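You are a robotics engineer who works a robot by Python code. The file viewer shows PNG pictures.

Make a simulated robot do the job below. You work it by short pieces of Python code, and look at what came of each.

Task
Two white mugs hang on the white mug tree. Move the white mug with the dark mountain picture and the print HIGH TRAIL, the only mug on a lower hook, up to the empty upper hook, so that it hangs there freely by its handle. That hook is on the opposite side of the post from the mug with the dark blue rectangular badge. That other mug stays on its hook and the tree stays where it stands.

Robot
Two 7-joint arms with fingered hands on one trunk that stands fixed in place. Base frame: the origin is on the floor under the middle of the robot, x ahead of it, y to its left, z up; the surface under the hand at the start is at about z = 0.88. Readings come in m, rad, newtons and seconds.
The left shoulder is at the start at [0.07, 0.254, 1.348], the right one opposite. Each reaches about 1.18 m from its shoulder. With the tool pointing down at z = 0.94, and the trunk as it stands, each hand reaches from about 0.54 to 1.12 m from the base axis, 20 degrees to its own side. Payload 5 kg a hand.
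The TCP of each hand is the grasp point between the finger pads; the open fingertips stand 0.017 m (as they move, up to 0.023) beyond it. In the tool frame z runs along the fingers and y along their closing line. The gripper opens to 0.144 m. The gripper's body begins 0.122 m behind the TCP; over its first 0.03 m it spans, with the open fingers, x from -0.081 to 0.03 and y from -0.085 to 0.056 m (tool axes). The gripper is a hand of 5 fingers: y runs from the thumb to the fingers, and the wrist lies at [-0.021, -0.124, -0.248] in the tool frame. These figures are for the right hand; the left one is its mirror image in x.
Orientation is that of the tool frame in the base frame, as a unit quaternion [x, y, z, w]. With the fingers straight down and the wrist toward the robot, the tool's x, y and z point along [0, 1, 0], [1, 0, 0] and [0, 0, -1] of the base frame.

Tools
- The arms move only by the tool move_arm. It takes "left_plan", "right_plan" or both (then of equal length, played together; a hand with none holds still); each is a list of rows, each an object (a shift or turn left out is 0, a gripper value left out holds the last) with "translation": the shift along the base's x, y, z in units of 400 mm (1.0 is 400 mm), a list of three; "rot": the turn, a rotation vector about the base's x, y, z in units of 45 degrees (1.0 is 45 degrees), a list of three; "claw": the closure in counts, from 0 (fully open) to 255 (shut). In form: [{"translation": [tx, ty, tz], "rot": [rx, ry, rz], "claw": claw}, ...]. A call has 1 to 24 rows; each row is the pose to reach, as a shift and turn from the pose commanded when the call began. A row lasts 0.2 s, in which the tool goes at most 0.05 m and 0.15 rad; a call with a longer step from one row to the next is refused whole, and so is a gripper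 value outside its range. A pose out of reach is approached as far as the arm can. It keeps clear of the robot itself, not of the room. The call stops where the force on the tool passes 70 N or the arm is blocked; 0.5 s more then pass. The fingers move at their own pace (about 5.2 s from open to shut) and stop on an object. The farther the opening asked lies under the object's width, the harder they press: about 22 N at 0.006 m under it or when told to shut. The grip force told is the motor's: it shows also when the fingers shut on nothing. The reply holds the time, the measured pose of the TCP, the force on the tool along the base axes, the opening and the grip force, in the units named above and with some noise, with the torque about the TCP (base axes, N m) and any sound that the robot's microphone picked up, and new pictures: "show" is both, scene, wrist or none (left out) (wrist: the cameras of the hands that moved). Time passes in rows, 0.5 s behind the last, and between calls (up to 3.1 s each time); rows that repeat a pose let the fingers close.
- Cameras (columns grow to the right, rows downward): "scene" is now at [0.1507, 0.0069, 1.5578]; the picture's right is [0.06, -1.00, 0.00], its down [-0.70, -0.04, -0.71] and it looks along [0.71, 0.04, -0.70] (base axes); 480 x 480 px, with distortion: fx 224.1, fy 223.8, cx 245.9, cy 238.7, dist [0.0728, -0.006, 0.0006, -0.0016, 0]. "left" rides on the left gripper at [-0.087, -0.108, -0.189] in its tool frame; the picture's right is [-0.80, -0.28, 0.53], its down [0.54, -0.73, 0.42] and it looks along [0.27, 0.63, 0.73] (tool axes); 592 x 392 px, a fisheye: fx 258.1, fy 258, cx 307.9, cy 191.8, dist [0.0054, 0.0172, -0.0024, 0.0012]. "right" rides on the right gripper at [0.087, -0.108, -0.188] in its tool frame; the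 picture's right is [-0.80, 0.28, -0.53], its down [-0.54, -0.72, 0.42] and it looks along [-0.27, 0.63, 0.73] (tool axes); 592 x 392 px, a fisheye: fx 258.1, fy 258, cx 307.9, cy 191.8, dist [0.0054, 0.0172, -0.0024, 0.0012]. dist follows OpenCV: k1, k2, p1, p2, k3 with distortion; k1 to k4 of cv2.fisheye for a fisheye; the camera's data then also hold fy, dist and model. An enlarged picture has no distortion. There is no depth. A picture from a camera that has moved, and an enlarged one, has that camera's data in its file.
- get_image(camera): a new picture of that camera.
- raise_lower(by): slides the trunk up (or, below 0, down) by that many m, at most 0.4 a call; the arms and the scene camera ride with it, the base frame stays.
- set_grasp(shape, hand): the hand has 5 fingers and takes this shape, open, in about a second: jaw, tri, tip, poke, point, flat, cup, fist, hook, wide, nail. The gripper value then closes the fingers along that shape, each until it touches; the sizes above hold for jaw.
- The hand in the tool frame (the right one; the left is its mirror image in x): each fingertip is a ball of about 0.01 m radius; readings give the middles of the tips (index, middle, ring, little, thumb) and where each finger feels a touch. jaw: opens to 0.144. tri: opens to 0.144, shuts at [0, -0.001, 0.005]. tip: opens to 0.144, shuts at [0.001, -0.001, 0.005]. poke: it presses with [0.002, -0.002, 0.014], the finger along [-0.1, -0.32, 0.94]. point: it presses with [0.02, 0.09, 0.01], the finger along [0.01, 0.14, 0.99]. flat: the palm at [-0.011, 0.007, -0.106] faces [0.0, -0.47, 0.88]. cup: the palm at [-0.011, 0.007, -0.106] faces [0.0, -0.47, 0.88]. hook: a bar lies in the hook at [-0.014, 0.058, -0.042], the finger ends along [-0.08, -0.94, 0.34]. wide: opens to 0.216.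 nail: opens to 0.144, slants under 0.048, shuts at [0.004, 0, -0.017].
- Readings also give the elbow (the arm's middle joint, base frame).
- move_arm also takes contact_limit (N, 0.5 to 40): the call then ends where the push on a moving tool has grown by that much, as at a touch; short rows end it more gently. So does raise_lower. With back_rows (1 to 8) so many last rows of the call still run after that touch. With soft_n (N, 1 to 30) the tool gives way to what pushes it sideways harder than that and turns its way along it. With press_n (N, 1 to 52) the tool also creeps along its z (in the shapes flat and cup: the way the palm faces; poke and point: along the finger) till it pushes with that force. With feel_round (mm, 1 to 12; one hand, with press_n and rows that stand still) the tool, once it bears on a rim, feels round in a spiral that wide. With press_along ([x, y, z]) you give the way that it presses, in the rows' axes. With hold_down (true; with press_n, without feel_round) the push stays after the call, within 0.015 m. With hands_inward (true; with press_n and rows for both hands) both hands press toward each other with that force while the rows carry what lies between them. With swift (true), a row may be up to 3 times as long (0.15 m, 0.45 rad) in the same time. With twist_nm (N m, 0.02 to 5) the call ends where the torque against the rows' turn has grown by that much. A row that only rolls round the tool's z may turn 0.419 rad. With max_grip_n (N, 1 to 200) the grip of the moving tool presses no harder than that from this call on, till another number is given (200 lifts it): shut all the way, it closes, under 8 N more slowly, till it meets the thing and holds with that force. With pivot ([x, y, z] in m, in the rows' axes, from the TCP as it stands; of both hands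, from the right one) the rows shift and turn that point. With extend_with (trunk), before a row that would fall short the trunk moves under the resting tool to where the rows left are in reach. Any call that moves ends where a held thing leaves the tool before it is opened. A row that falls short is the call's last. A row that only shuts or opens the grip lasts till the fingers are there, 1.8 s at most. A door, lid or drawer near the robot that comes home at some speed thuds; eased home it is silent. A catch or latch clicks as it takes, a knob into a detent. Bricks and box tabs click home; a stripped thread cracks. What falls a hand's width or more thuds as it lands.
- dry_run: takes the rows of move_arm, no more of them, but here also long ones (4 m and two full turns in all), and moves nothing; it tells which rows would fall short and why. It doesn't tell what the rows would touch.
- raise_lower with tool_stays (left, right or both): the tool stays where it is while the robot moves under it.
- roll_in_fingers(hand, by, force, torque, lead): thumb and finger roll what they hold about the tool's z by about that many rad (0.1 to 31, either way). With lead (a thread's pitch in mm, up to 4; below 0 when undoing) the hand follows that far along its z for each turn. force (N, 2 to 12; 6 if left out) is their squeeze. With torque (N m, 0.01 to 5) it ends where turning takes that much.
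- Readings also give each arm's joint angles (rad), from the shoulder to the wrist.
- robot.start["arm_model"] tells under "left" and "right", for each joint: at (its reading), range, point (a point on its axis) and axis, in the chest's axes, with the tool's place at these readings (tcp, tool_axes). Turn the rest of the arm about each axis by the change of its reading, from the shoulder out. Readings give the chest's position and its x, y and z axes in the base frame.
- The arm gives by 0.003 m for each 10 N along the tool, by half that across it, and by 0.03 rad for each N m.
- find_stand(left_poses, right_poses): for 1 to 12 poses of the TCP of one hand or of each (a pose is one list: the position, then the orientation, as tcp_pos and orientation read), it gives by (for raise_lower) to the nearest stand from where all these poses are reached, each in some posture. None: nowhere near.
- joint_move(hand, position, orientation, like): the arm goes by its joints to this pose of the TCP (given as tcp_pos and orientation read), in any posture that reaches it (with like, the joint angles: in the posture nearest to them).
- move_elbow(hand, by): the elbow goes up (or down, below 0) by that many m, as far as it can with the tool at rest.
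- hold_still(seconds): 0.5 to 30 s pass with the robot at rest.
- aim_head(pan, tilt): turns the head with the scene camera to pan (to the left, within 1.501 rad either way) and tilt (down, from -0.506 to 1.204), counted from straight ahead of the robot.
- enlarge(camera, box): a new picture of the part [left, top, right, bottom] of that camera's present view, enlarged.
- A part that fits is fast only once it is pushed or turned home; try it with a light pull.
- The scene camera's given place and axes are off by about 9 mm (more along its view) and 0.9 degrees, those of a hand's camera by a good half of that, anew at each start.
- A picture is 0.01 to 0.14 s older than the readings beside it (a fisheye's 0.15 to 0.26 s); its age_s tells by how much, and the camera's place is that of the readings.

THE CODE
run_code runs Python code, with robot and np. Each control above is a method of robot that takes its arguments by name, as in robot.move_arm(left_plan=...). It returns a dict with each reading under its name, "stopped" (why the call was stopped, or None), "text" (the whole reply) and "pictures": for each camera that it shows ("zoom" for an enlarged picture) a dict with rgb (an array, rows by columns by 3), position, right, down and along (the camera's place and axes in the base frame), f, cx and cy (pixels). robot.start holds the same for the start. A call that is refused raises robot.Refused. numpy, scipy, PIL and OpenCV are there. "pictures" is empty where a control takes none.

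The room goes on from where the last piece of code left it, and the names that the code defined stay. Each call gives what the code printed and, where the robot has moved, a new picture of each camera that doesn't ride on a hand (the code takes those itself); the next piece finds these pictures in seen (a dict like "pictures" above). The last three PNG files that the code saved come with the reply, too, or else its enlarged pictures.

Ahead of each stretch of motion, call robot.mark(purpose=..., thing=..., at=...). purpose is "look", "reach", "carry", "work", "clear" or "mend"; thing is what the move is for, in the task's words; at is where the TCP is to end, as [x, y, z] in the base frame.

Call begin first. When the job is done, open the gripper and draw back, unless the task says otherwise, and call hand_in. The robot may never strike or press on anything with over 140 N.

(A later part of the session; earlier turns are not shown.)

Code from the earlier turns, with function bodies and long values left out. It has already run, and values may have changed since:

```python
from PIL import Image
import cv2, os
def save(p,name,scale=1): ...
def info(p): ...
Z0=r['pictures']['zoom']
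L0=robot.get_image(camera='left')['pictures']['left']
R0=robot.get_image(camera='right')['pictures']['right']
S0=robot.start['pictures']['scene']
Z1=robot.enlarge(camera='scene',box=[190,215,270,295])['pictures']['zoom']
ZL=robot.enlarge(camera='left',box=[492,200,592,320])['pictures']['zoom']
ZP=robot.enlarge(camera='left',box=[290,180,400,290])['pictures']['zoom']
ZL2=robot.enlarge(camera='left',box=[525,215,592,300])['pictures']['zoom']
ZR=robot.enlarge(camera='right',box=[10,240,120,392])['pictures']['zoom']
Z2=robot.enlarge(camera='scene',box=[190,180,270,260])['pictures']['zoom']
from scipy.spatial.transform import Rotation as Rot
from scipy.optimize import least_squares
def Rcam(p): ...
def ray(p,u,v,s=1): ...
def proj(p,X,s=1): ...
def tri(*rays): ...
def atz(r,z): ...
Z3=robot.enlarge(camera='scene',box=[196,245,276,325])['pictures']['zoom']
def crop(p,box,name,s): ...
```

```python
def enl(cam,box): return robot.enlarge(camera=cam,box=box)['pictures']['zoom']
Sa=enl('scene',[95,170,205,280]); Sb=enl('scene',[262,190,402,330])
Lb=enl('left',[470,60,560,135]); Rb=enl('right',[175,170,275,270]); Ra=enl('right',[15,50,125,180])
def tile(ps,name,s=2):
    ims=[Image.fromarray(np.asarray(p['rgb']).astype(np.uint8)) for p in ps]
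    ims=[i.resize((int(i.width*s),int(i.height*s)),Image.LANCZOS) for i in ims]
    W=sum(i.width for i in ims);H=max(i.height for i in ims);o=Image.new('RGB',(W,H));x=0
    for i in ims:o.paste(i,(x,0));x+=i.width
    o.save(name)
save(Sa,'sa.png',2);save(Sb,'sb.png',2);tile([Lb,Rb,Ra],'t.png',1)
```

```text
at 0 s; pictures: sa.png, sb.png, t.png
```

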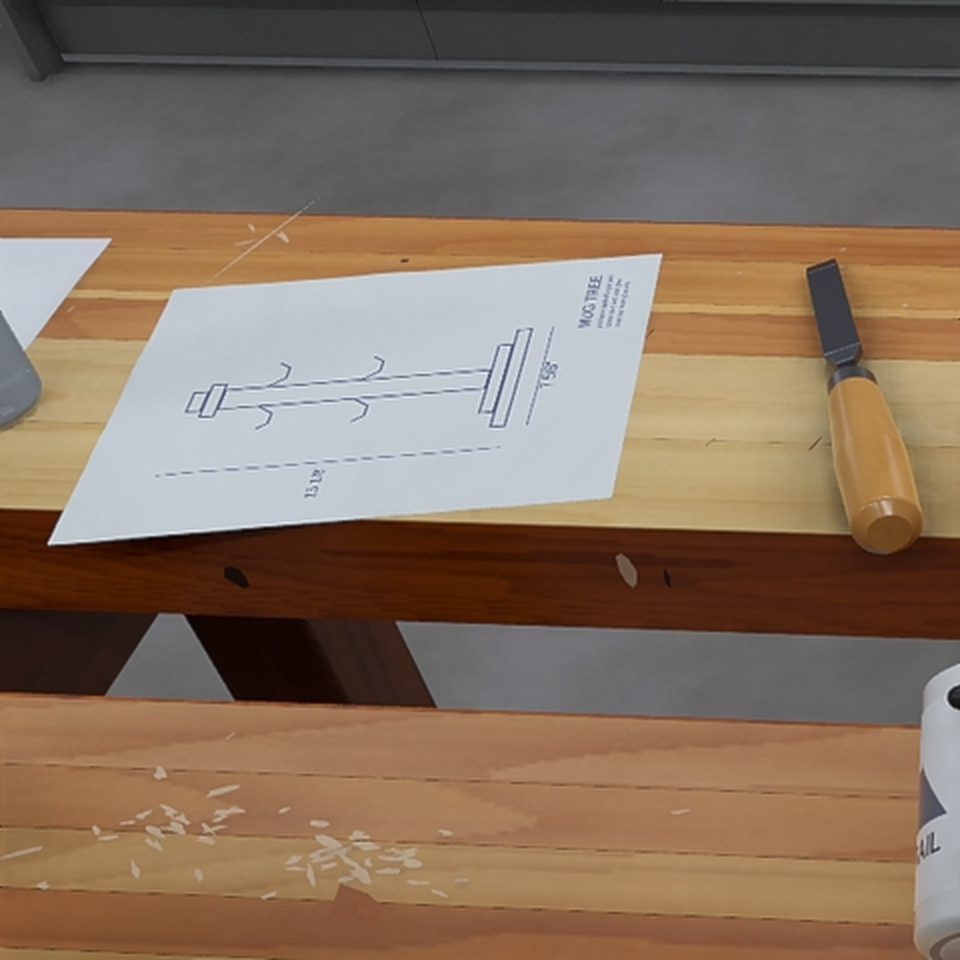

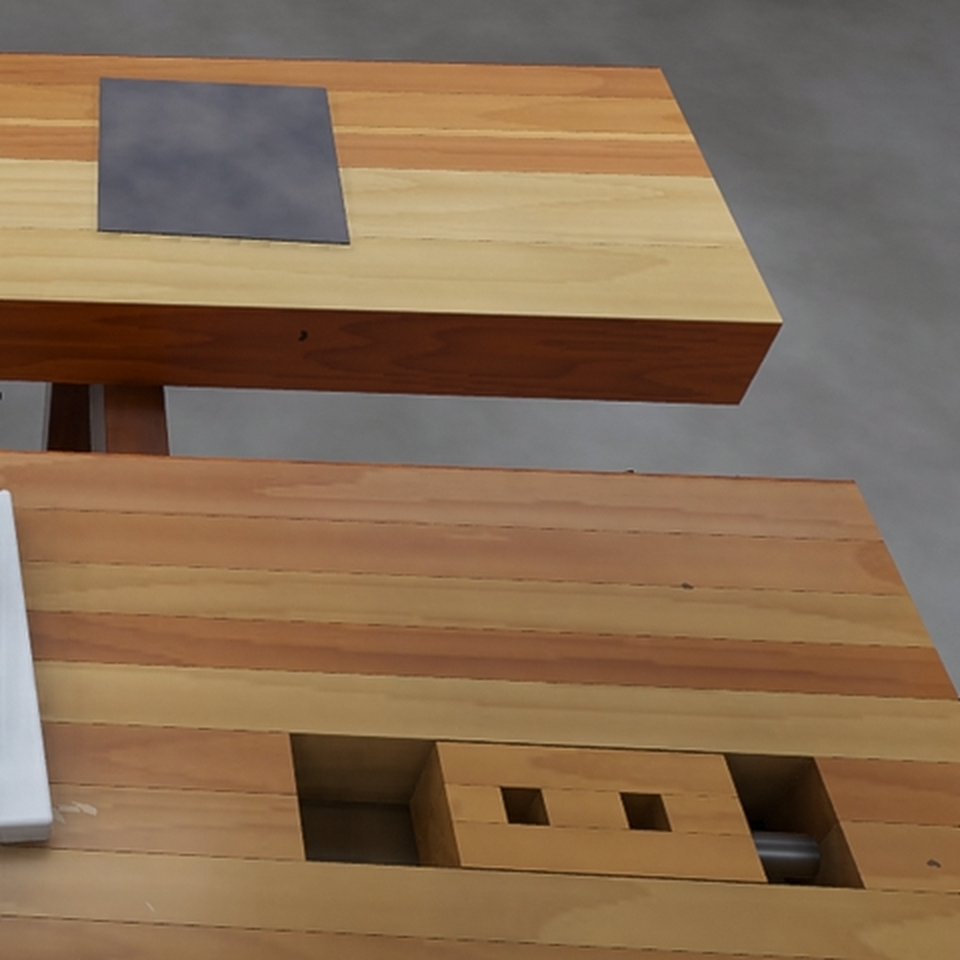

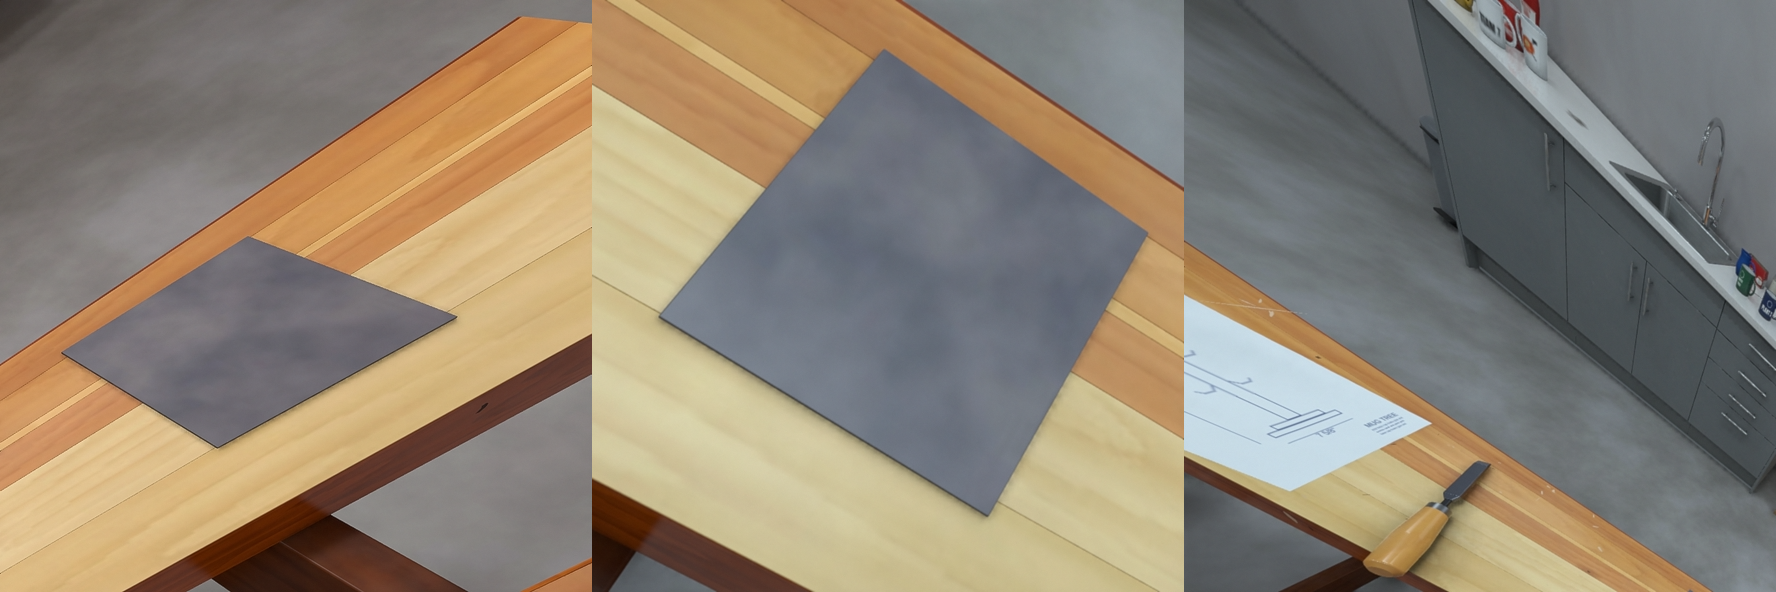

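```python
for p in (S0,Z0,Z1,Z2,Z3,Sa,Sb): p['cam']='S'
for p in (L0,ZL,ZL2,ZP,Lb): p['cam']='L'
for p in (R0,ZR,Ra,Rb): p['cam']='R'
CORR={k:np.zeros(6) for k in 'SLR'}
def cor(p,C=None):
    c=(C or CORR)[p['cam']]; R=Rcam(p); q=dict(p); q['position']=np.array(p['position'])+R@c[3:]
    R2=R@Rot.from_rotvec(c[:3]).as_matrix(); q['right'],q['down'],q['along']=R2.T; return q
def zl4(u,v): return (ZL,(u+262*4),v,4)
# free points: (on_table, obs)
FP=[(1,[(Sa,662,253,2),(ZP,590,57,2),(Ra,247,423,1)]),(1,[(Sa,611,497,2),(ZP,1032,573,2),(Ra,107,491,1)]),
(1,[(Sa,405,260,2),(ZP,213,341,2),(Ra,134,357,1)]),(0,[(Sa,626,570,2),(ZP,1130,664,2),(Ra,106,517,1)]),(0,[(Sa,236,577,2),(ZP,474,1042,2)]),
(1,[(Sb,101,78,2),(Lb,62,353,1),(Rb,292,49,1)]),(1,[(Sb,326,88,2),(Lb,248,236,1),(Rb,556,233,1)]),(1,[(Sb,349,243,2),(Lb,457,317,1),(Rb,397,516,1)]),(1,[(Sb,98,231,2),(Lb,218,447,1),(Rb,68,317,1)]),
(0,[(Sb,303,336,2),(Lb,482,408,1)]),(1,[(Sb,660,68,2),(Lb,521,16,1),(R0,677,489,2)]),
(1,[(Sb,290,733,2),(ZR,713,575,2)]),(1,[(Sb,305,860,2),(ZR,587,776,2)]),(1,[(Sb,864,888,2),(ZR,1060,841,2)]),(1,[(Sb,814,757,2),(ZR,1116,667,2)]),
(1,[(Sb,687,586,2),(ZR,1147,453,2)]),(1,[(Sb,933,863,2),(ZR,1123,811,2)]),(1,[(Sa,681,812,2),(ZL,372,216,2)]),(1,[(ZR,617,131,2),(ZL,680,22,2)])]
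T=dict(cx=.57,cy=.07,yaw=.11,zt=.90,a1=.097,z1=.92,a2=.066,z2=.94,ap=.019,a3=.03,z3=1.25,z4=1.27,a4=.019,z5=1.29,rt=.073,h1=1.10,h2=1.2)
SG=dict(NL=(-1,1),NR=(-1,-1),FR=(1,-1),FL=(1,1),N=(-1,0),L=(0,1),R=(0,-1),F=(1,0))
def tw(T,x,y,z): c,s=np.cos(T['yaw']),np.sin(T['yaw']); return np.array([T['cx']+c*x-s*y,T['cy']+s*x+c*y,z])
def tp(T,a,z,k): return tw(T,SG[k][0]*T[a],SG[k][1]*T[a],T[z])
TO=[('a1','z1','NL',(Z3,114,812,2)),('a1','z1','NR',(Z3,862,768,2)),('a1','z1','FR',(Z3,788,197,2)),('a1','zt','NL',(Z3,120,846,2)),('a1','zt','NR',(Z3,858,806,2)),
('a2','z2','NL',(Z3,226,664,2)),('a2','z2','NR',(Z3,739,634,2)),('a2','z2','FR',(Z3,696,239,2)),('ap','z2','NL',(Z3,410,494,2)),('ap','z2','NR',(Z3,547,489,2)),
('a1','z1','FL',(ZR,192,98,2)),('a1','z1','FR',(ZR,669,207,2)),('a1','z1','NR',(ZR,258,748,2)),('a2','z2','FL',(ZR,172,183,2)),('a2','z2','FR',(ZR,549,255,2)),('a2','z2','NR',(ZR,214,653,2)),
('ap','z2','FL',(ZR,184,340,2)),('ap','z2','FR',(ZR,298,357,2)),('ap','z2','NR',(ZR,188,476,2)),
('a1','z1','FL',zl4(52,308)),('a1','z1','FR',zl4(570,2)),('a1','z1','NL',zl4(772,897)),('a2','z2','FL',zl4(226,322)),('a2','z2','FR',zl4(627,97)),('a2','z2','NL',zl4(778,733)),
('a4','z5','FL',(Z2,367,118,2)),('a4','z5','FR',(Z2,558,110,2)),('a4','z5','NR',(Z2,565,218,2)),('a4','z5','NL',(Z2,360,226,2)),
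('a3','z4','FL',(Z2,322,181,2)),('a3','z4','FR',(Z2,617,168,2)),('a3','z4','NR',(Z2,630,345,2)),('a3','z4','NL',(Z2,310,358,2)),('a3','z3','NL',(Z2,320,430,2)),('a3','z3','NR',(Z2,629,416,2)),
('rt','h1','L',(Z1,203,420,2)),('rt','h1','L',zl4(815,473)),('rt','h1','R',(Z1,827,389,2)),('rt','h1','R',(ZR,111,581,2)),('rt','h2','N',(Z1,490,330,2))]
def rres(o,X,C):
    p,u,v,s=o; oo,d=ray(cor(p,C),u,v,s); w=X-oo; return np.cross(w/np.linalg.norm(w),d)
def bundle():
    global T,CORR
    keys=list(T); X0=[tri(*[ray(cor(p),u,v,s) for p,u,v,s in ob])[0] for _,ob in FP]
    cams=list(CORR)
    x0=np.r_[np.concatenate([CORR[k] for k in cams]),[T[k] for k in keys],np.ravel(X0)]; n=6*len(cams)
    def un(x): return {k:x[6*i:6*i+6] for i,k in enumerate(cams)},dict(zip(keys,x[n:n+len(keys)])),x[n+len(keys):].reshape(-1,3)
    def f(x):
        C,t,X=un(x); r=[]
        for k in cams:
            w=1 if k=='S' else .55
            r+=[C[k][:3]/(0.009*w),C[k][3:]/(0.0055*w)]
        for (tb,ob),P in zip(FP,X):
            for o in ob: r.append(rres(o,P,C)/0.0008)
            if tb: r.append([(P[2]-t['zt']-0.0005)/0.001])
        for a,z,k,o in TO: r.append(rres(o,tp(t,a,z,k),C)/(0.0007 if a=='rt' else 0.0016))
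        return np.concatenate(r)
    s=least_squares(f,x0,loss='soft_l1',f_scale=2); CORR,T,X=un(s.x)
    print('rms',np.sqrt(np.mean(s.fun**2)),np.abs(s.fun).max()); print(CORR); 
    sd=np.sqrt(np.diag(np.linalg.inv(s.jac.T@s.jac)))[n:n+len(keys)]
    print({k:(round(float(v),4),round(float(e),4)) for (k,v),e in zip(T.items(),sd)})
bundle()
```

```text
rms 0.503361441212908 2.4932873197031946
{'S': array([-0.01  , -0.0117,  0.0123, -0.0001,  0.0036, -0.0023]), 'L': array([-0.0032,  0.0043,  0.0068,  0.0009, -0.0012, -0.0001]), 'R': array([ 0.0031,  0.009 , -0.0101, -0.0008, -0.0014, -0.    ])}
{'cx': (0.5679, 0.0022), 'cy': (0.0744, 0.0021), 'yaw': (0.1095, 0.0041), 'zt': (0.8979, 0.0051), 'a1': (0.0954, 0.0008), 'z1': (0.9157, 0.0051), 'a2': (0.0659, 0.0006), 'z2': (0.9345, 0.0049), 'ap': (0.018, 0.0004), 'a3': (0.0291, 0.0004), 'z3': (1.2363, 0.003), 'z4': (1.2528, 0.0029), 'a4': (0.0182, 0.0004), 'z5': (1.2737, 0.0028), 'rt': (0.0724, 0.0006), 'h1': (1.0937, 0.0038), 'h2': (1.193, 0.0033)}
at 0 s; pictures: none, as the robot has not moved
```

```python
def Rt(): return Rot.from_euler('z',T['yaw']).as_matrix()
def w2t(X): return (np.asarray(X)-np.array([T['cx'],T['cy'],0]))@Rt()
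def t2w(X): return np.asarray(X)@Rt().T+np.array([T['cx'],T['cy'],0])
def onplane(o,axis,val):
    p,u,v,s=o; oo,d=ray(cor(p),u,v,s); a=w2t(oo); b=d@Rt(); return a+b*(val-a[axis])/b[axis]
print('right hook'); 
for uv in [(827,389),(793,428),(745,440),(718,438)]: print(onplane((Z1,*uv,2),0,0))
print('left hook')
for uv in [(1100,342),(1000,370),(900,412),(830,450),(815,473)]: print(onplane(zl4(*uv),0,0))
print('near hook root',onplane((Z2,488,550,2),0,-0.021), 'screws',onplane((Z2,480,467,2),0,-0.021),onplane((Z2,485,524,2),0,-0.021))
print('left screws',onplane(zl4(1217,322),1,0.021),onplane(zl4(1145,336),1,0.021),onplane(zl4(1100,342),1,0.021))
# mug model: centre c (tree frame), yaw, pitch of the axis (bottom->rim), R, H
def maxis(m): return np.array([np.cos(m[3])*np.cos(m[4]),np.sin(m[3])*np.cos(m[4]),np.sin(m[4])])
def circ(m,h,r,n=360):
    a=maxis(m); e1=np.cross([0,0,1],a); e1/=np.linalg.norm(e1); e2=np.cross(a,e1); t=np.linspace(0,2*np.pi,n)
    return m[:3]+a*h+r*(np.outer(np.cos(t),e1)+np.outer(np.sin(t),e2))
def tray(o):
    p,u,v,s=o; oo,d=ray(cor(p),u,v,s); return w2t(oo),d@Rt()
def dcirc(o,m,h,r):
    oo,d=tray(o); P=circ(m,h,r); W=P-oo; W=W-np.outer(W@d,d)
    A=W[:-1];B=W[1:]-W[:-1]; t=np.clip(-(A*B).sum(1)/(B*B).sum(1),0,1); Q=A+B*t[:,None]; n=np.linalg.norm(Q,axis=1); i=n.argmin()
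    return n[i]*np.sign(np.cross(B[i],Q[i])@d)
def dsil(o,m,r):
    oo,d=tray(o); n=np.cross(d,maxis(m)); n/=np.linalg.norm(n); return abs((m[:3]-oo)@n)-r
rimo=[zl4(*q) for q in [(255,335),(300,361),(400,352),(500,325),(600,277),(641,228),(590,197),(500,203),(400,235),(310,278)]]+[(Z1,*q,2) for q in [(160,400),(190,379),(230,365),(270,359)]]
silo=[zl4(*q) for q in [(330,412),(460,530),(560,622),(680,245),(760,308),(850,385)]]+[(Z1,*q,2) for q in [(152,450),(148,560),(144,660),(142,720)]]
footo=[(Z1,*q,2) for q in [(163,768),(200,742),(300,730),(400,742),(438,768),(400,793),(300,806),(200,793)]]
def f(x):
    m=x[:5];R,H,rf=x[5:]
    return np.r_[[dcirc(o,m,H/2,R) for o in rimo],[dsil(o,m,R) for o in silo],[dcirc(o,m,-H/2,rf) for o in footo],dsil((Z1,461,715,2),m,R)]*1000
s=least_squares(f,[0,.058,1.02,0,.15,.04,.095,.034]);M1=s.x;print(M1,np.round(s.fun,1))
print('rim centre',M1[:3]+maxis(M1)*M1[6]/2,'bottom',M1[:3]-maxis(M1)*M1[6]/2)
print('handle of trail mug')
for uv in [(635,345),(720,362),(800,398),(870,438),(950,495),(1000,560),(985,590),(910,570)]: print(onplane(zl4(*uv),1,0.053))
print('handle of badge mug, centre line / inner / outer')
for uv in [(372,390),(378,345),(415,308),(490,285),(550,285),(615,312),(650,360),(636,425),(500,310),(500,262)]: print(onplane((Z1,*uv,2),0,-0.053))
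rim2=[(Z1,*q,2) for q in [(297,321),(303,400),(299,485),(285,600),(262,690),(245,650),(246,560),(256,460),(275,360)]]
sil2=[(Z1,*q,2) for q in [(340,328),(450,345),(600,370),(300,695),(450,699),(620,702)]]
def f2(x):
    m=x[:5];R=x[5];H=M1[6]
    return np.r_[[dcirc(o,m,H/2,R) for o in rim2],[dsil(o,m,R) for o in sil2],(x[0]+R+0.018)]*1000
s=least_squares(f2,[-.058,0,1.12,1.57,.15,.04]);M2=s.x;print(M2,np.round(s.fun,1))
```

```text
right hook
[ 0.     -0.0727  1.0933]
[ 0.     -0.0649  1.0803]
[ 0.     -0.0535  1.0768]
[-0.     -0.0471  1.078 ]
left hook
[0.     0.0245 1.1003]
[0.     0.0304 1.0844]
[0.     0.0453 1.0786]
[0.     0.0611 1.0816]
[0.     0.0723 1.0942]
near hook root [-0.021   0.0001  1.1972] screws [-0.021   0.0002  1.2188] [-0.021   0.0002  1.2041]
left screws [-0.0013  0.021   1.1176] [-0.0014  0.021   1.103 ] [-0.001  0.021  1.094]
[ 0.0094  0.0584  1.0171 -0.0073  0.3393  0.0397  0.0933  0.0338] [-0.3 -0.5 -0.1 -0.3 -0.3 -0.  -0.3 -0.7  0.4  0.5 -0.2  0.   0.4  0.5
  0.6  0.2  0.1  0.3  0.2 -0.8 -0.4 -0.4 -0.4 -0.4  0.   0.4  0.1 -0.4
 -0.1  0.2  0.3 -0.3 -0.2]
rim centre [0.0535 0.058  1.0326] bottom [-0.0346  0.0587  1.0015]
handle of trail mug
[0.0255 0.053  1.055 ]
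[0.0181 0.053  1.0711]
[0.0082 0.053  1.0768]
[-0.0015  0.053   1.0783]
[-0.014   0.053   1.0756]
[-0.0274  0.053   1.0631]
[-0.0335  0.053   1.0475]
[-0.029   0.053   1.0353]
handle of badge mug, centre line / inner / outer
[-0.053   0.0262  1.1573]
[-0.053   0.0237  1.1703]
[-0.053   0.0156  1.1803]
[-0.053   0.0005  1.1856]
[-0.053  -0.0112  1.1848]
[-0.053  -0.0236  1.1764]
[-0.053  -0.0302  1.1622]
[-0.053  -0.0269  1.1429]
[-0.053  -0.001   1.1786]
[-0.053  -0.0018  1.1918]
[-0.0556  0.0037  1.1165  1.4645  0.0832  0.0375] [ 2.1 -0.1 -0.1 -0.   1.5  0.5  0.3  0.2  0.2  1.2 -0.4 -3.   1.5 -0.3
 -2.6 -0.1]
at 0 s; pictures: none, as the robot has not moved
```

```python
best=None
for pit in (.1,.2,.3,.4):
  for yw in (1.45,1.57,1.7):
    s=least_squares(f2,[-.058,0.008,1.115,yw,pit,.04])
    if best is None or s.cost<best.cost: best=s
M2=np.r_[best.x,M1[6]];print(M2,np.round(best.fun,1))
AM=robot.start['arm_model']['right']; CH=np.array(robot.start['chest position']); CA=np.array(robot.start['chest axes']).T
def fk(q):
    R=np.eye(3);t=np.zeros(3);pts=[]
    for i in range(7):
        p=np.array(AM['point'][i]);a=np.array(AM['axis'][i]);pts.append(R@p+t)
        Ri=Rot.from_rotvec(a/np.linalg.norm(a)*(q[i]-AM['at'][i])).as_matrix(); t=t+R@(p-Ri@p); R=R@Ri
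    return CA@(R@np.array(AM['tcp'])+t)+CH, CA@R@np.array(AM['tool_axes']).T, np.array(pts)@CA.T+CH
LO,HI=np.array(AM['range']).T
def ik(p,R,q0):
    def f(q):
        a,B,_=fk(q); return np.r_[(a-p)*100,Rot.from_matrix(B@R.T).as_rotvec()*30,(q-q0)*0.3]
    s=least_squares(f,np.clip(q0,LO+1e-3,HI-1e-3),bounds=(LO,HI)); return s.x,np.abs(s.fun[:6]).max()
def Rgrasp(pitch,yaw=0):
    z=-np.array([np.cos(pitch),0,np.sin(pitch)]); y=np.array([0,1.,0]); 
    return Rt()@Rot.from_euler('z',yaw).as_matrix()@np.c_[np.cross(y,z),y,z]
CMD=dict(p=np.array(robot.start['right_tcp_pos'],float),R=Rot.from_quat(robot.start['right_orientation']).as_matrix())
def rows(poses,claws=None):
    out=[]
    for i,(p,R) in enumerate(poses):
        r=dict(translation=((p-CMD['p'])/0.4).tolist(),rot=(Rot.from_matrix(R@CMD['R'].T).as_rotvec()/(np.pi/4)).tolist())
        if claws is not None: r['claw']=int(round(claws[i] if hasattr(claws,'__len__') else claws))
        out.append(r)
    return out
def lerp(a,b,ts): 
    w=Rot.from_matrix(b[1]@a[1].T).as_rotvec(); return [(a[0]+(b[0]-a[0])*t,Rot.from_rotvec(w*t).as_matrix()@a[1]) for t in ts]
PITCH=np.radians(21)
RG=Rgrasp(PITCH); PG=t2w([0.043,0.058,1.035]); PRE=PG-RG[:,2]*0.10
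RP=Rgrasp(PITCH,-np.pi/2); PP=t2w([0.058,-0.043,1.135])
path=lerp((CMD['p'],CMD['R']),(PRE,RG),np.linspace(0,1,9)[1:])+[(PG,RG),(t2w([0.043,0.1,1.06]),RG),(t2w([0.12,0.09,1.09]),Rgrasp(PITCH,-.4)),(t2w([0.14,0.02,1.14]),Rgrasp(PITCH,-1.1)),(t2w([0.11,-0.043,1.16]),RP),(PP,RP),(PP-RP[:,2]*.12,RP)]
q=np.array(AM['at'])
for p,R in path:
    q,e=ik(p,R,q); pts=fk(q)[2]; print(np.round(q,2),round(e,3),'elbow',np.round(pts[3],2),'wrist',np.round(pts[5],2))
print(robot.dry_run(right_plan=rows(path))['text'])
H1=enl('scene',[300,20,440,170]); save(H1,'h1.png',2)
H2=enl('scene',[0,10,150,160]); save(H2,'h2.png',2)
```

```text
[-0.0553  0.0045  1.1161  1.6359  0.2845  0.0372  0.0933] [-1.6  0.3  0.4  0.2 -1.1 -0.2 -0.1  0.  -0.   0.9 -0.2 -2.2  1.2 -0.1
 -1.9 -0. ]
[ 1.19  0.43 -0.58  1.65  0.9  -1.86  0.58] 0.001 elbow [ 0.48 -0.43  1.21] wrist [ 0.71 -0.22  1.51]
[ 1.15  0.37 -0.54  1.56  1.05 -1.84  0.48] 0.001 elbow [ 0.49 -0.41  1.19] wrist [ 0.75 -0.22  1.48]
[ 1.12  0.3  -0.51  1.44  1.18 -1.84  0.36] 0.001 elbow [ 0.49 -0.37  1.18] wrist [ 0.79 -0.2   1.44]
[ 1.1   0.21 -0.5   1.29  1.3  -1.86  0.22] 0.001 elbow [ 0.49 -0.33  1.17] wrist [ 0.83 -0.18  1.4 ]
[ 1.1   0.11 -0.49  1.09  1.39 -1.89  0.07] 0.001 elbow [ 0.5  -0.29  1.16] wrist [ 0.87 -0.14  1.34]
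[ 1.13 -0.01 -0.49  0.83  1.46 -1.95 -0.12] 0.002 elbow [ 0.51 -0.23  1.18] wrist [ 0.9  -0.09  1.28]
[ 1.29 -0.19 -0.5   0.27  1.48 -2.01 -0.48] 0.029 elbow [ 0.52 -0.15  1.25] wrist [ 0.93 -0.03  1.21]
[ 1.31 -0.24 -1.08  0.16  2.1  -2.01 -0.61] 3.056 elbow [ 0.51 -0.11  1.25] wrist [0.91 0.02 1.16]
[ 1.11 -0.06 -1.08  0.66  2.13 -1.9  -0.41] 0.005 elbow [ 0.49 -0.19  1.16] wrist [0.86 0.04 1.1 ]
[ 1.15 -0.13 -1.08  0.62  2.14 -1.88 -0.38] 0.0 elbow [ 0.5  -0.16  1.17] wrist [0.85 0.08 1.13]
[ 1.13  0.02 -0.98  0.78  2.14 -1.58 -0.18] 0.003 elbow [ 0.5  -0.24  1.16] wrist [ 0.87 -0.01  1.16]
[ 0.89  0.46 -0.85  1.58  1.81 -0.9   0.48] 0.008 elbow [ 0.42 -0.44  1.1 ] wrist [ 0.73 -0.16  1.21]
[ 0.57  0.53 -0.56  2.04  1.06 -0.86  1.19] 0.009 elbow [ 0.32 -0.48  1.02] wrist [ 0.58 -0.21  1.23]
[ 0.45  0.58 -0.55  2.16  1.   -0.84  1.22] 0.001 elbow [ 0.27 -0.49  1.  ] wrist [ 0.53 -0.21  1.2 ]
[ 0.43  0.76 -0.37  2.15  1.32 -0.85  1.06] 0.002 elbow [ 0.25 -0.57  1.05] wrist [ 0.55 -0.32  1.25]
right hand would fall short: row 8, 9 (row 8: the arm is stretched; short by 0.049 m and 0.227 rad; another posture of the arm reaches the last pose; with extend_with the robot looks for a place from which the rows are in reach)
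right fingertips at the last pose, as now bent (base frame): [[0.721, -0.058, 1.185], [0.723, -0.066, 1.161], [0.725, -0.08, 1.142], [0.726, -0.112, 1.131], [0.558, -0.081, 1.177]]
at 0 s; pictures: scene, h1.png, h2.png
```

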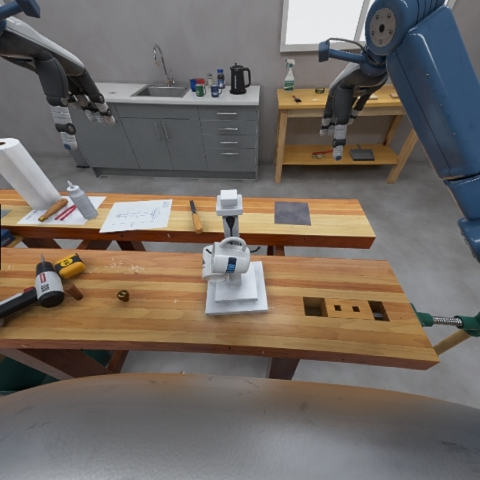

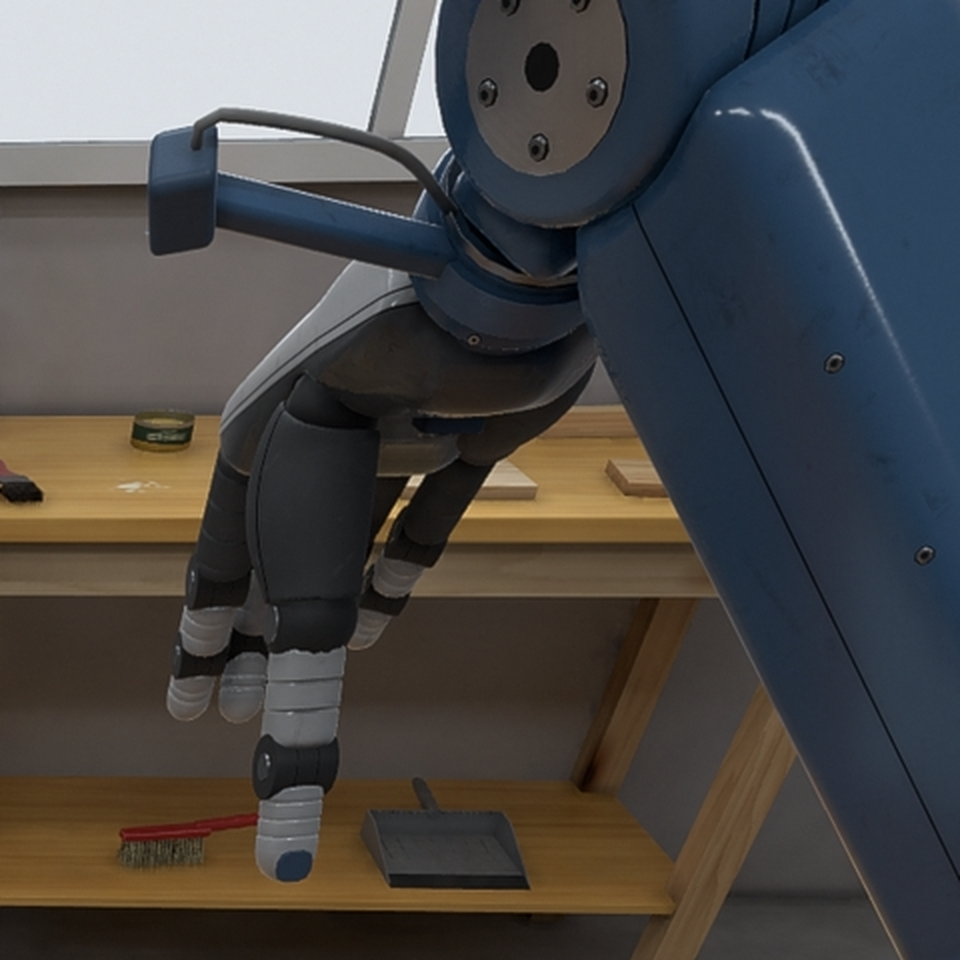

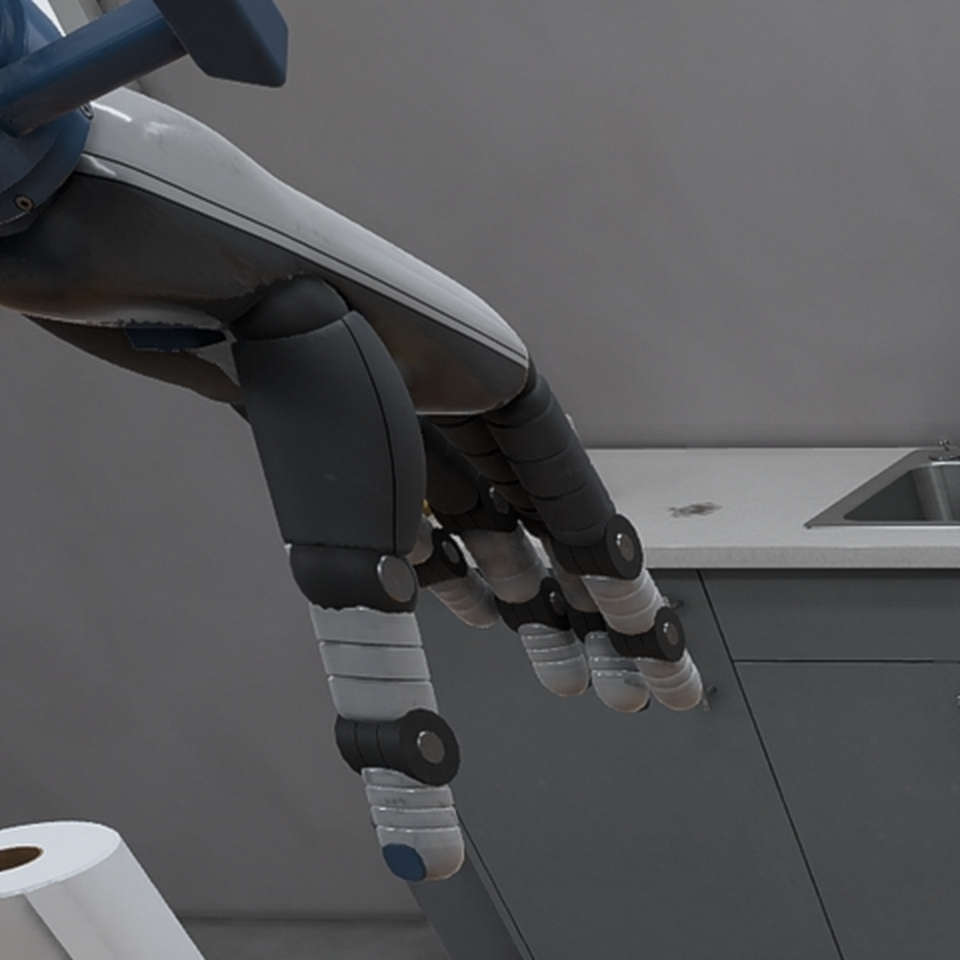

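```python
AM=robot.start['arm_model']['left']; LO,HI=np.array(AM['range']).T
def Rgrasp(pitch,yaw=0,roll=0):
    z=-np.array([np.cos(pitch),0,np.sin(pitch)]); y=np.array([0,-1.,0]); 
    return Rt()@Rot.from_euler('z',yaw).as_matrix()@np.c_[np.cross(y,z),y,z]@Rot.from_euler('z',roll).as_matrix()
CMD=dict(p=np.array(robot.start['left_tcp_pos'],float),R=Rot.from_quat(robot.start['left_orientation']).as_matrix())
for roll in (0,-.5):
    RG=Rgrasp(PITCH,0,roll); PG=t2w([0.043,0.058,1.035]); PRE=PG-RG[:,2]*0.09; print(RG)
    RP=Rgrasp(PITCH,np.pi/2,roll); PP=t2w([0.058,0.043,1.135])
    path=lerp((CMD['p'],CMD['R']),(PRE,RG),np.linspace(0,1,9)[1:])+[(PG,RG),(t2w([0.043,0.1,1.06]),RG),(t2w([0.09,0.09,1.09]),Rgrasp(PITCH,.4,roll)),(t2w([0.13,0.06,1.14]),Rgrasp(PITCH,1.1,roll)),(t2w([0.11,0.043,1.16]),RP),(PP,RP),(PP-RP[:,2]*.12,RP)]
    q=np.array(AM['at'])
    for p,R in path:
        q,e=ik(p,R,q); pts=fk(q)[2]; print(np.round(q,2),round(e,3),'elbow',np.round(pts[3],2),'wrist',np.round(pts[5],2))
    print(robot.dry_run(left_plan=rows(path))['text'])
```

```text
[[ 0.3562  0.1093 -0.928 ]
 [ 0.0392 -0.994  -0.102 ]
 [-0.9336  0.     -0.3584]]
[ 1.06  0.76 -0.24  1.76  1.1  -1.98  0.37] 0.0 elbow [0.39 0.57 1.21] wrist [0.62 0.46 1.56]
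[ 1.02  0.7  -0.21  1.68  1.23 -1.99  0.31] 0.0 elbow [0.4  0.55 1.19] wrist [0.66 0.47 1.52]
[ 0.98  0.63 -0.2   1.59  1.34 -2.01  0.24] 0.0 elbow [0.41 0.52 1.16] wrist [0.7  0.47 1.47]
[ 0.96  0.57 -0.24  1.47  1.47 -2.01  0.16] 0.001 elbow [0.41 0.5  1.15] wrist [0.75 0.46 1.42]
[ 0.95  0.52 -0.31  1.34  1.6  -2.01  0.07] 0.001 elbow [0.42 0.48 1.14] wrist [0.8  0.43 1.36]
[ 0.97  0.47 -0.43  1.18  1.75 -2.01 -0.05] 0.002 elbow [0.44 0.45 1.14] wrist [0.84 0.4  1.29]
[ 1.03  0.43 -0.65  0.98  1.94 -2.01 -0.21] 0.003 elbow [0.46 0.43 1.15] wrist [0.88 0.35 1.21]
[ 1.19  0.36 -1.15  0.7   2.33 -2.01 -0.48] 0.014 elbow [0.49 0.39 1.19] wrist [0.91 0.3  1.14]
[ 1.04  0.54 -1.14  1.13  2.36 -1.81 -0.38] 0.003 elbow [0.44 0.47 1.15] wrist [0.83 0.29 1.1 ]
[ 1.05  0.61 -1.12  1.17  2.39 -1.85 -0.36] 0.0 elbow [0.43 0.5  1.16] wrist [0.82 0.33 1.13]
[ 1.02  0.74 -1.04  1.28  2.43 -1.53 -0.21] 0.002 elbow [0.39 0.55 1.17] wrist [0.8  0.4  1.16]
[ 0.93  1.05 -1.03  1.76  2.33 -0.69  0.19] 0.006 elbow [0.29 0.64 1.21] wrist [0.66 0.42 1.21]
[ 0.39  0.93 -0.42  2.18  1.1  -0.65  1.34] 0.018 elbow [0.21 0.62 1.09] wrist [0.52 0.35 1.23]
[ 0.23  0.96 -0.36  2.29  1.   -0.61  1.4 ] 0.002 elbow [0.16 0.63 1.08] wrist [0.47 0.35 1.2 ]
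[-0.03  1.07  0.05  2.25  1.48 -0.64  1.04] 0.005 elbow [0.1  0.66 1.12] wrist [0.46 0.46 1.25]
every row is in reach
left fingertips at the last pose, as now bent (base frame): [[0.688, 0.234, 1.186], [0.688, 0.242, 1.162], [0.688, 0.256, 1.143], [0.681, 0.288, 1.132], [0.525, 0.221, 1.178]]
[[ 0.2602  0.2667 -0.928 ]
 [ 0.5109 -0.8535 -0.102 ]
 [-0.8193 -0.4476 -0.3584]]
[ 1.09  0.77 -0.29  1.77  1.07 -2.01  0.41] 0.0 elbow [0.39 0.57 1.22] wrist [0.62 0.45 1.56]
[ 1.07  0.73 -0.32  1.7   1.2  -2.01  0.4 ] 0.001 elbow [0.4  0.56 1.21] wrist [0.66 0.44 1.53]
[ 1.05  0.69 -0.36  1.62  1.31 -2.01  0.39] 0.001 elbow [0.41 0.54 1.19] wrist [0.7  0.43 1.49]
[ 1.04  0.64 -0.4   1.52  1.41 -2.01  0.35] 0.001 elbow [0.42 0.52 1.18] wrist [0.74 0.42 1.45]
[ 1.02  0.58 -0.46  1.41  1.5  -2.01  0.31] 0.001 elbow [0.43 0.5  1.17] wrist [0.78 0.4  1.39]
[ 1.02  0.52 -0.54  1.29  1.6  -2.01  0.24] 0.001 elbow [0.44 0.47 1.16] wrist [0.82 0.37 1.33]
[ 1.04  0.45 -0.65  1.13  1.71 -2.01  0.15] 0.001 elbow [0.45 0.44 1.16] wrist [0.86 0.33 1.27]
[ 1.09  0.38 -0.82  0.93  1.86 -2.01  0.03] 0.002 elbow [0.47 0.4  1.16] wrist [0.89 0.29 1.19]
[ 0.9   0.5  -0.79  1.29  1.9  -1.9   0.17] 0.002 elbow [0.42 0.46 1.11] wrist [0.81 0.28 1.16]
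[ 0.91  0.57 -0.76  1.32  1.94 -1.95  0.18] 0.0 elbow [0.41 0.48 1.12] wrist [0.8  0.32 1.19]
[ 0.86  0.66 -0.66  1.4   1.93 -1.7   0.42] 0.002 elbow [0.38 0.52 1.12] wrist [0.78 0.38 1.22]
[ 0.66  0.81 -0.47  1.82  1.64 -1.21  1.08] 0.005 elbow [0.3  0.58 1.1 ] wrist [0.66 0.39 1.27]
[ 0.46  0.78 -0.32  2.2   1.07 -1.19  1.77] 0.006 elbow [0.25 0.57 1.06] wrist [0.53 0.33 1.29]
[ 0.32  0.81 -0.28  2.32  1.02 -1.15  1.81] 0.001 elbow [0.21 0.59 1.05] wrist [0.48 0.33 1.26]
[ 0.16  0.94  0.06  2.28  1.32 -1.17  1.62] 0.002 elbow [0.15 0.63 1.08] wrist [0.47 0.44 1.31]
every row is in reach
left fingertips at the last pose, as now bent (base frame): [[0.681, 0.248, 1.149], [0.669, 0.254, 1.127], [0.658, 0.266, 1.11], [0.642, 0.295, 1.103], [0.536, 0.208, 1.215]]
at 0 s; pictures: scene
```

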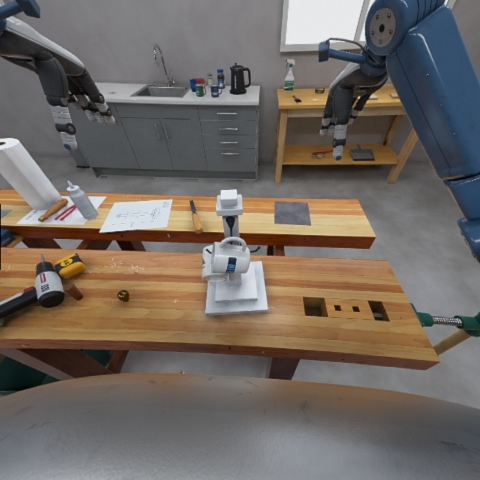

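```python
def ease(n): t=np.linspace(0,1,n+1)[1:]; return t*t*(3-2*t)
LOG=[]
def go(poses,claws=None,**kw):
    r=robot.move_arm(left_plan=rows(poses,claws),**kw); LOG.append(r)
    if r['stopped'] is None: CMD['p'],CMD['R']=np.array(poses[-1][0]),np.array(poses[-1][1])
    else: CMD['p'],CMD['R']=np.array(r['left_tcp_pos']),Rot.from_quat(r['left_orientation']).as_matrix()
    print('\n'.join(l for l in r['text'].split('\n') if not l.startswith('right')))
    print('stopped',r['stopped'],'err',np.array(r['left_tcp_pos'])-poses[-1][0],Rot.from_matrix(Rot.from_quat(r['left_orientation']).as_matrix()@poses[-1][1].T).as_rotvec())
    return r
def now(): return (CMD['p'].copy(),CMD['R'].copy())
PRE=t2w([0.125,0.072,1.068]); RPRE=Rgrasp(np.radians(23),0.18)
path=lerp(now(),(PRE,RPRE),ease(19))
d=robot.dry_run(left_plan=rows(path)); print(d['text'])
if 'every row' in d['text']:
    robot.mark(purpose='reach',thing='white mug with the print HIGH TRAIL',at=PG.tolist())
    rA=go(path,np.minimum(64,np.linspace(4,76,19)))
    LA=robot.get_image(camera='left')['pictures']['left']; LA['cam']='L'; save(LA,'la.png',2)
```

```text
every row is in reach
left fingertips at the last pose, as now bent (base frame): [[0.698, 0.078, 1.076], [0.707, 0.08, 1.052], [0.721, 0.083, 1.034], [0.751, 0.095, 1.023], [0.656, 0.237, 1.068]]
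time: 5.0
left_tcp_pos: [0.6827, 0.1579, 1.0698]
left_orientation: [0.826, 0.118, -0.545, 0.081]
left_wrist_force: [0.4, -0.2, 0.1]
left_wrist_torque: [0.01, -0.01, -0.01]
left_finger_gap: 0.1104
left_grip_force: 0.0
left_shape: jaw
left_fingertips: [[-0.0085, 0.0643, 0.0058], [0.0151, 0.0641, 0.0065], [0.0385, 0.0647, -0.0001], [0.061, 0.0659, -0.0199], [-0.0001, -0.065, 0.0046]]
left_joint angles: [1.0, 0.468, -0.787, 0.995, 2.143, -1.887, -0.269]
left_elbow: [0.442, 0.4401, 1.1371]
left joints allow a turn about the tool's z of: [0.349, -2.618]
trunk travel left (down, up): [-0.445, 0.495]
chest position: [0.0093, 0.0003, 1.3464]
chest axes: [[1.0, 0.0, -0.0067], [0.0, 1.0, -0.0001], [0.0067, 0.0001, 1.0]]
head pan, tilt: [0.058, 0.77]
stopped None err [-0.0015 -0.0017  0.0018] [-0.0044 -0.0035 -0.0023]
at 5 s; pictures: scene, la.png
```

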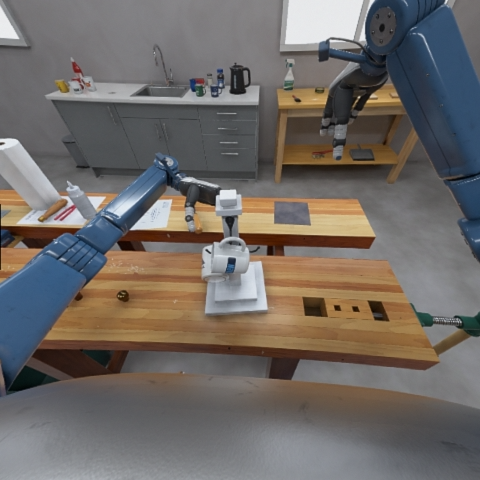

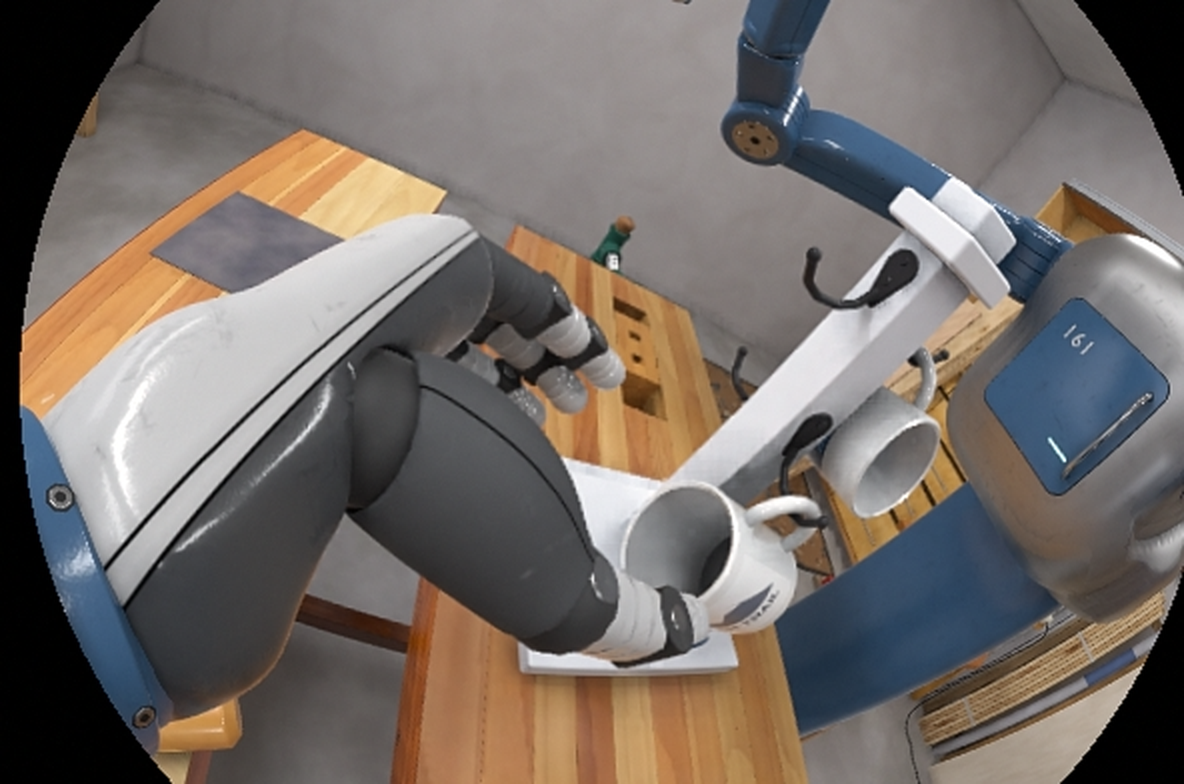

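```python
def enl(cam,box):
    p=robot.enlarge(camera=cam,box=box)['pictures']['zoom']; p['cam']=cam[0].upper(); return p
A1=enl('left',[300,200,430,330]); A2=enl('left',[390,75,520,205]); A3=enl('left',[240,105,380,245])
save(A1,'a1.png',2);save(A2,'a2.png',2);save(A3,'a3.png',2)
for nm,P in (('A1',A1),('A2',A2),('A3',A3)):
    print(nm,{k:np.round(proj(cor(P),tp(T,'rt',h,k),2)[0]) for k,h in (('L','h1'),('R','h1'),('N','h2'),('F','h2'))})
def tips(r): return np.array(r['left_fingertips'])@Rot.from_quat(r['left_orientation']).as_matrix().T+np.array(r['left_tcp_pos'])
print(proj(cor(A3),tips(rA),2),proj(A3,tips(rA),2)); print(info(A1),info(A2),info(A3),info(LA))
```

```text
A1 {'L': array([902., 445.]), 'R': array([ 564., -204.]), 'N': array([1465., -211.]), 'F': array([ 857., -599.])}
A2 {'L': array([ 141., 1375.]), 'R': array([-109.,  896.]), 'N': array([557., 890.]), 'F': array([107., 604.])}
A3 {'L': array([1450., 1276.]), 'R': array([1092.,  589.]), 'N': array([2046.,  581.]), 'F': array([1402.,  170.])}
[[ 504.9262  743.8758]
 [ 371.942   841.7008]
 [ 210.4253  911.0925]
 [ -16.3213  939.7332]
 [ 797.9896 1787.4693]] [[ 520.4945  741.2693]
 [ 386.6622  838.4269]
 [ 224.6809  906.7588]
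 [  -1.8244  933.5482]
 [ 810.0126 1786.194 ]]
{'position': array([0.7863, 0.3016, 1.2239]), 'right': array([-0.852 ,  0.046 ,  0.5215]), 'down': array([-0.3738,  0.6439, -0.6675]), 'along': array([-0.3664, -0.7637, -0.5314]), 'f': 967.0, 'cx': 37.1, 'cy': -30.8, 'age_s': 0.219, 'rgb': (592, 592, 3), 'cam': 'L'} {'position': array([0.7863, 0.3016, 1.2239]), 'right': array([-0.852 ,  0.046 ,  0.5215]), 'down': array([-0.3738,  0.6439, -0.6675]), 'along': array([-0.3664, -0.7637, -0.5314]), 'f': 714.5, 'cx': -235.6, 'cy': 500.3, 'age_s': 0.219, 'rgb': (592, 592, 3), 'cam': 'L'} {'position': array([0.7863, 0.3016, 1.2239]), 'right': array([-0.852 ,  0.046 ,  0.5215]), 'down': array([-0.3738,  0.6439, -0.6675]), 'along': array([-0.3664, -0.7637, -0.5314]), 'f': 1024.2, 'cx': 286.4, 'cy': 369.7, 'age_s': 0.219, 'rgb': (592, 592, 3), 'cam': 'L'} {'position': array([0.7863, 0.3016, 1.2239]), 'right': array([-0.852 ,  0.046 ,  0.5215]), 'down': array([-0.3738,  0.6439, -0.6675]), 'along': array([-0.3664, -0.7637, -0.5314]), 'f': 258.1, 'cx': 307.9, 'cy': 191.8, 'fy': 258.0, 'dist': array([ 0.0054,  0.0172, -0.0024,  0.0012]), 'model': 'fisheye', 'age_s': 0.219, 'rgb': (392, 592, 3), 'cam': 'L'}
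at 5 s; pictures: a1.png, a2.png, a3.png
```

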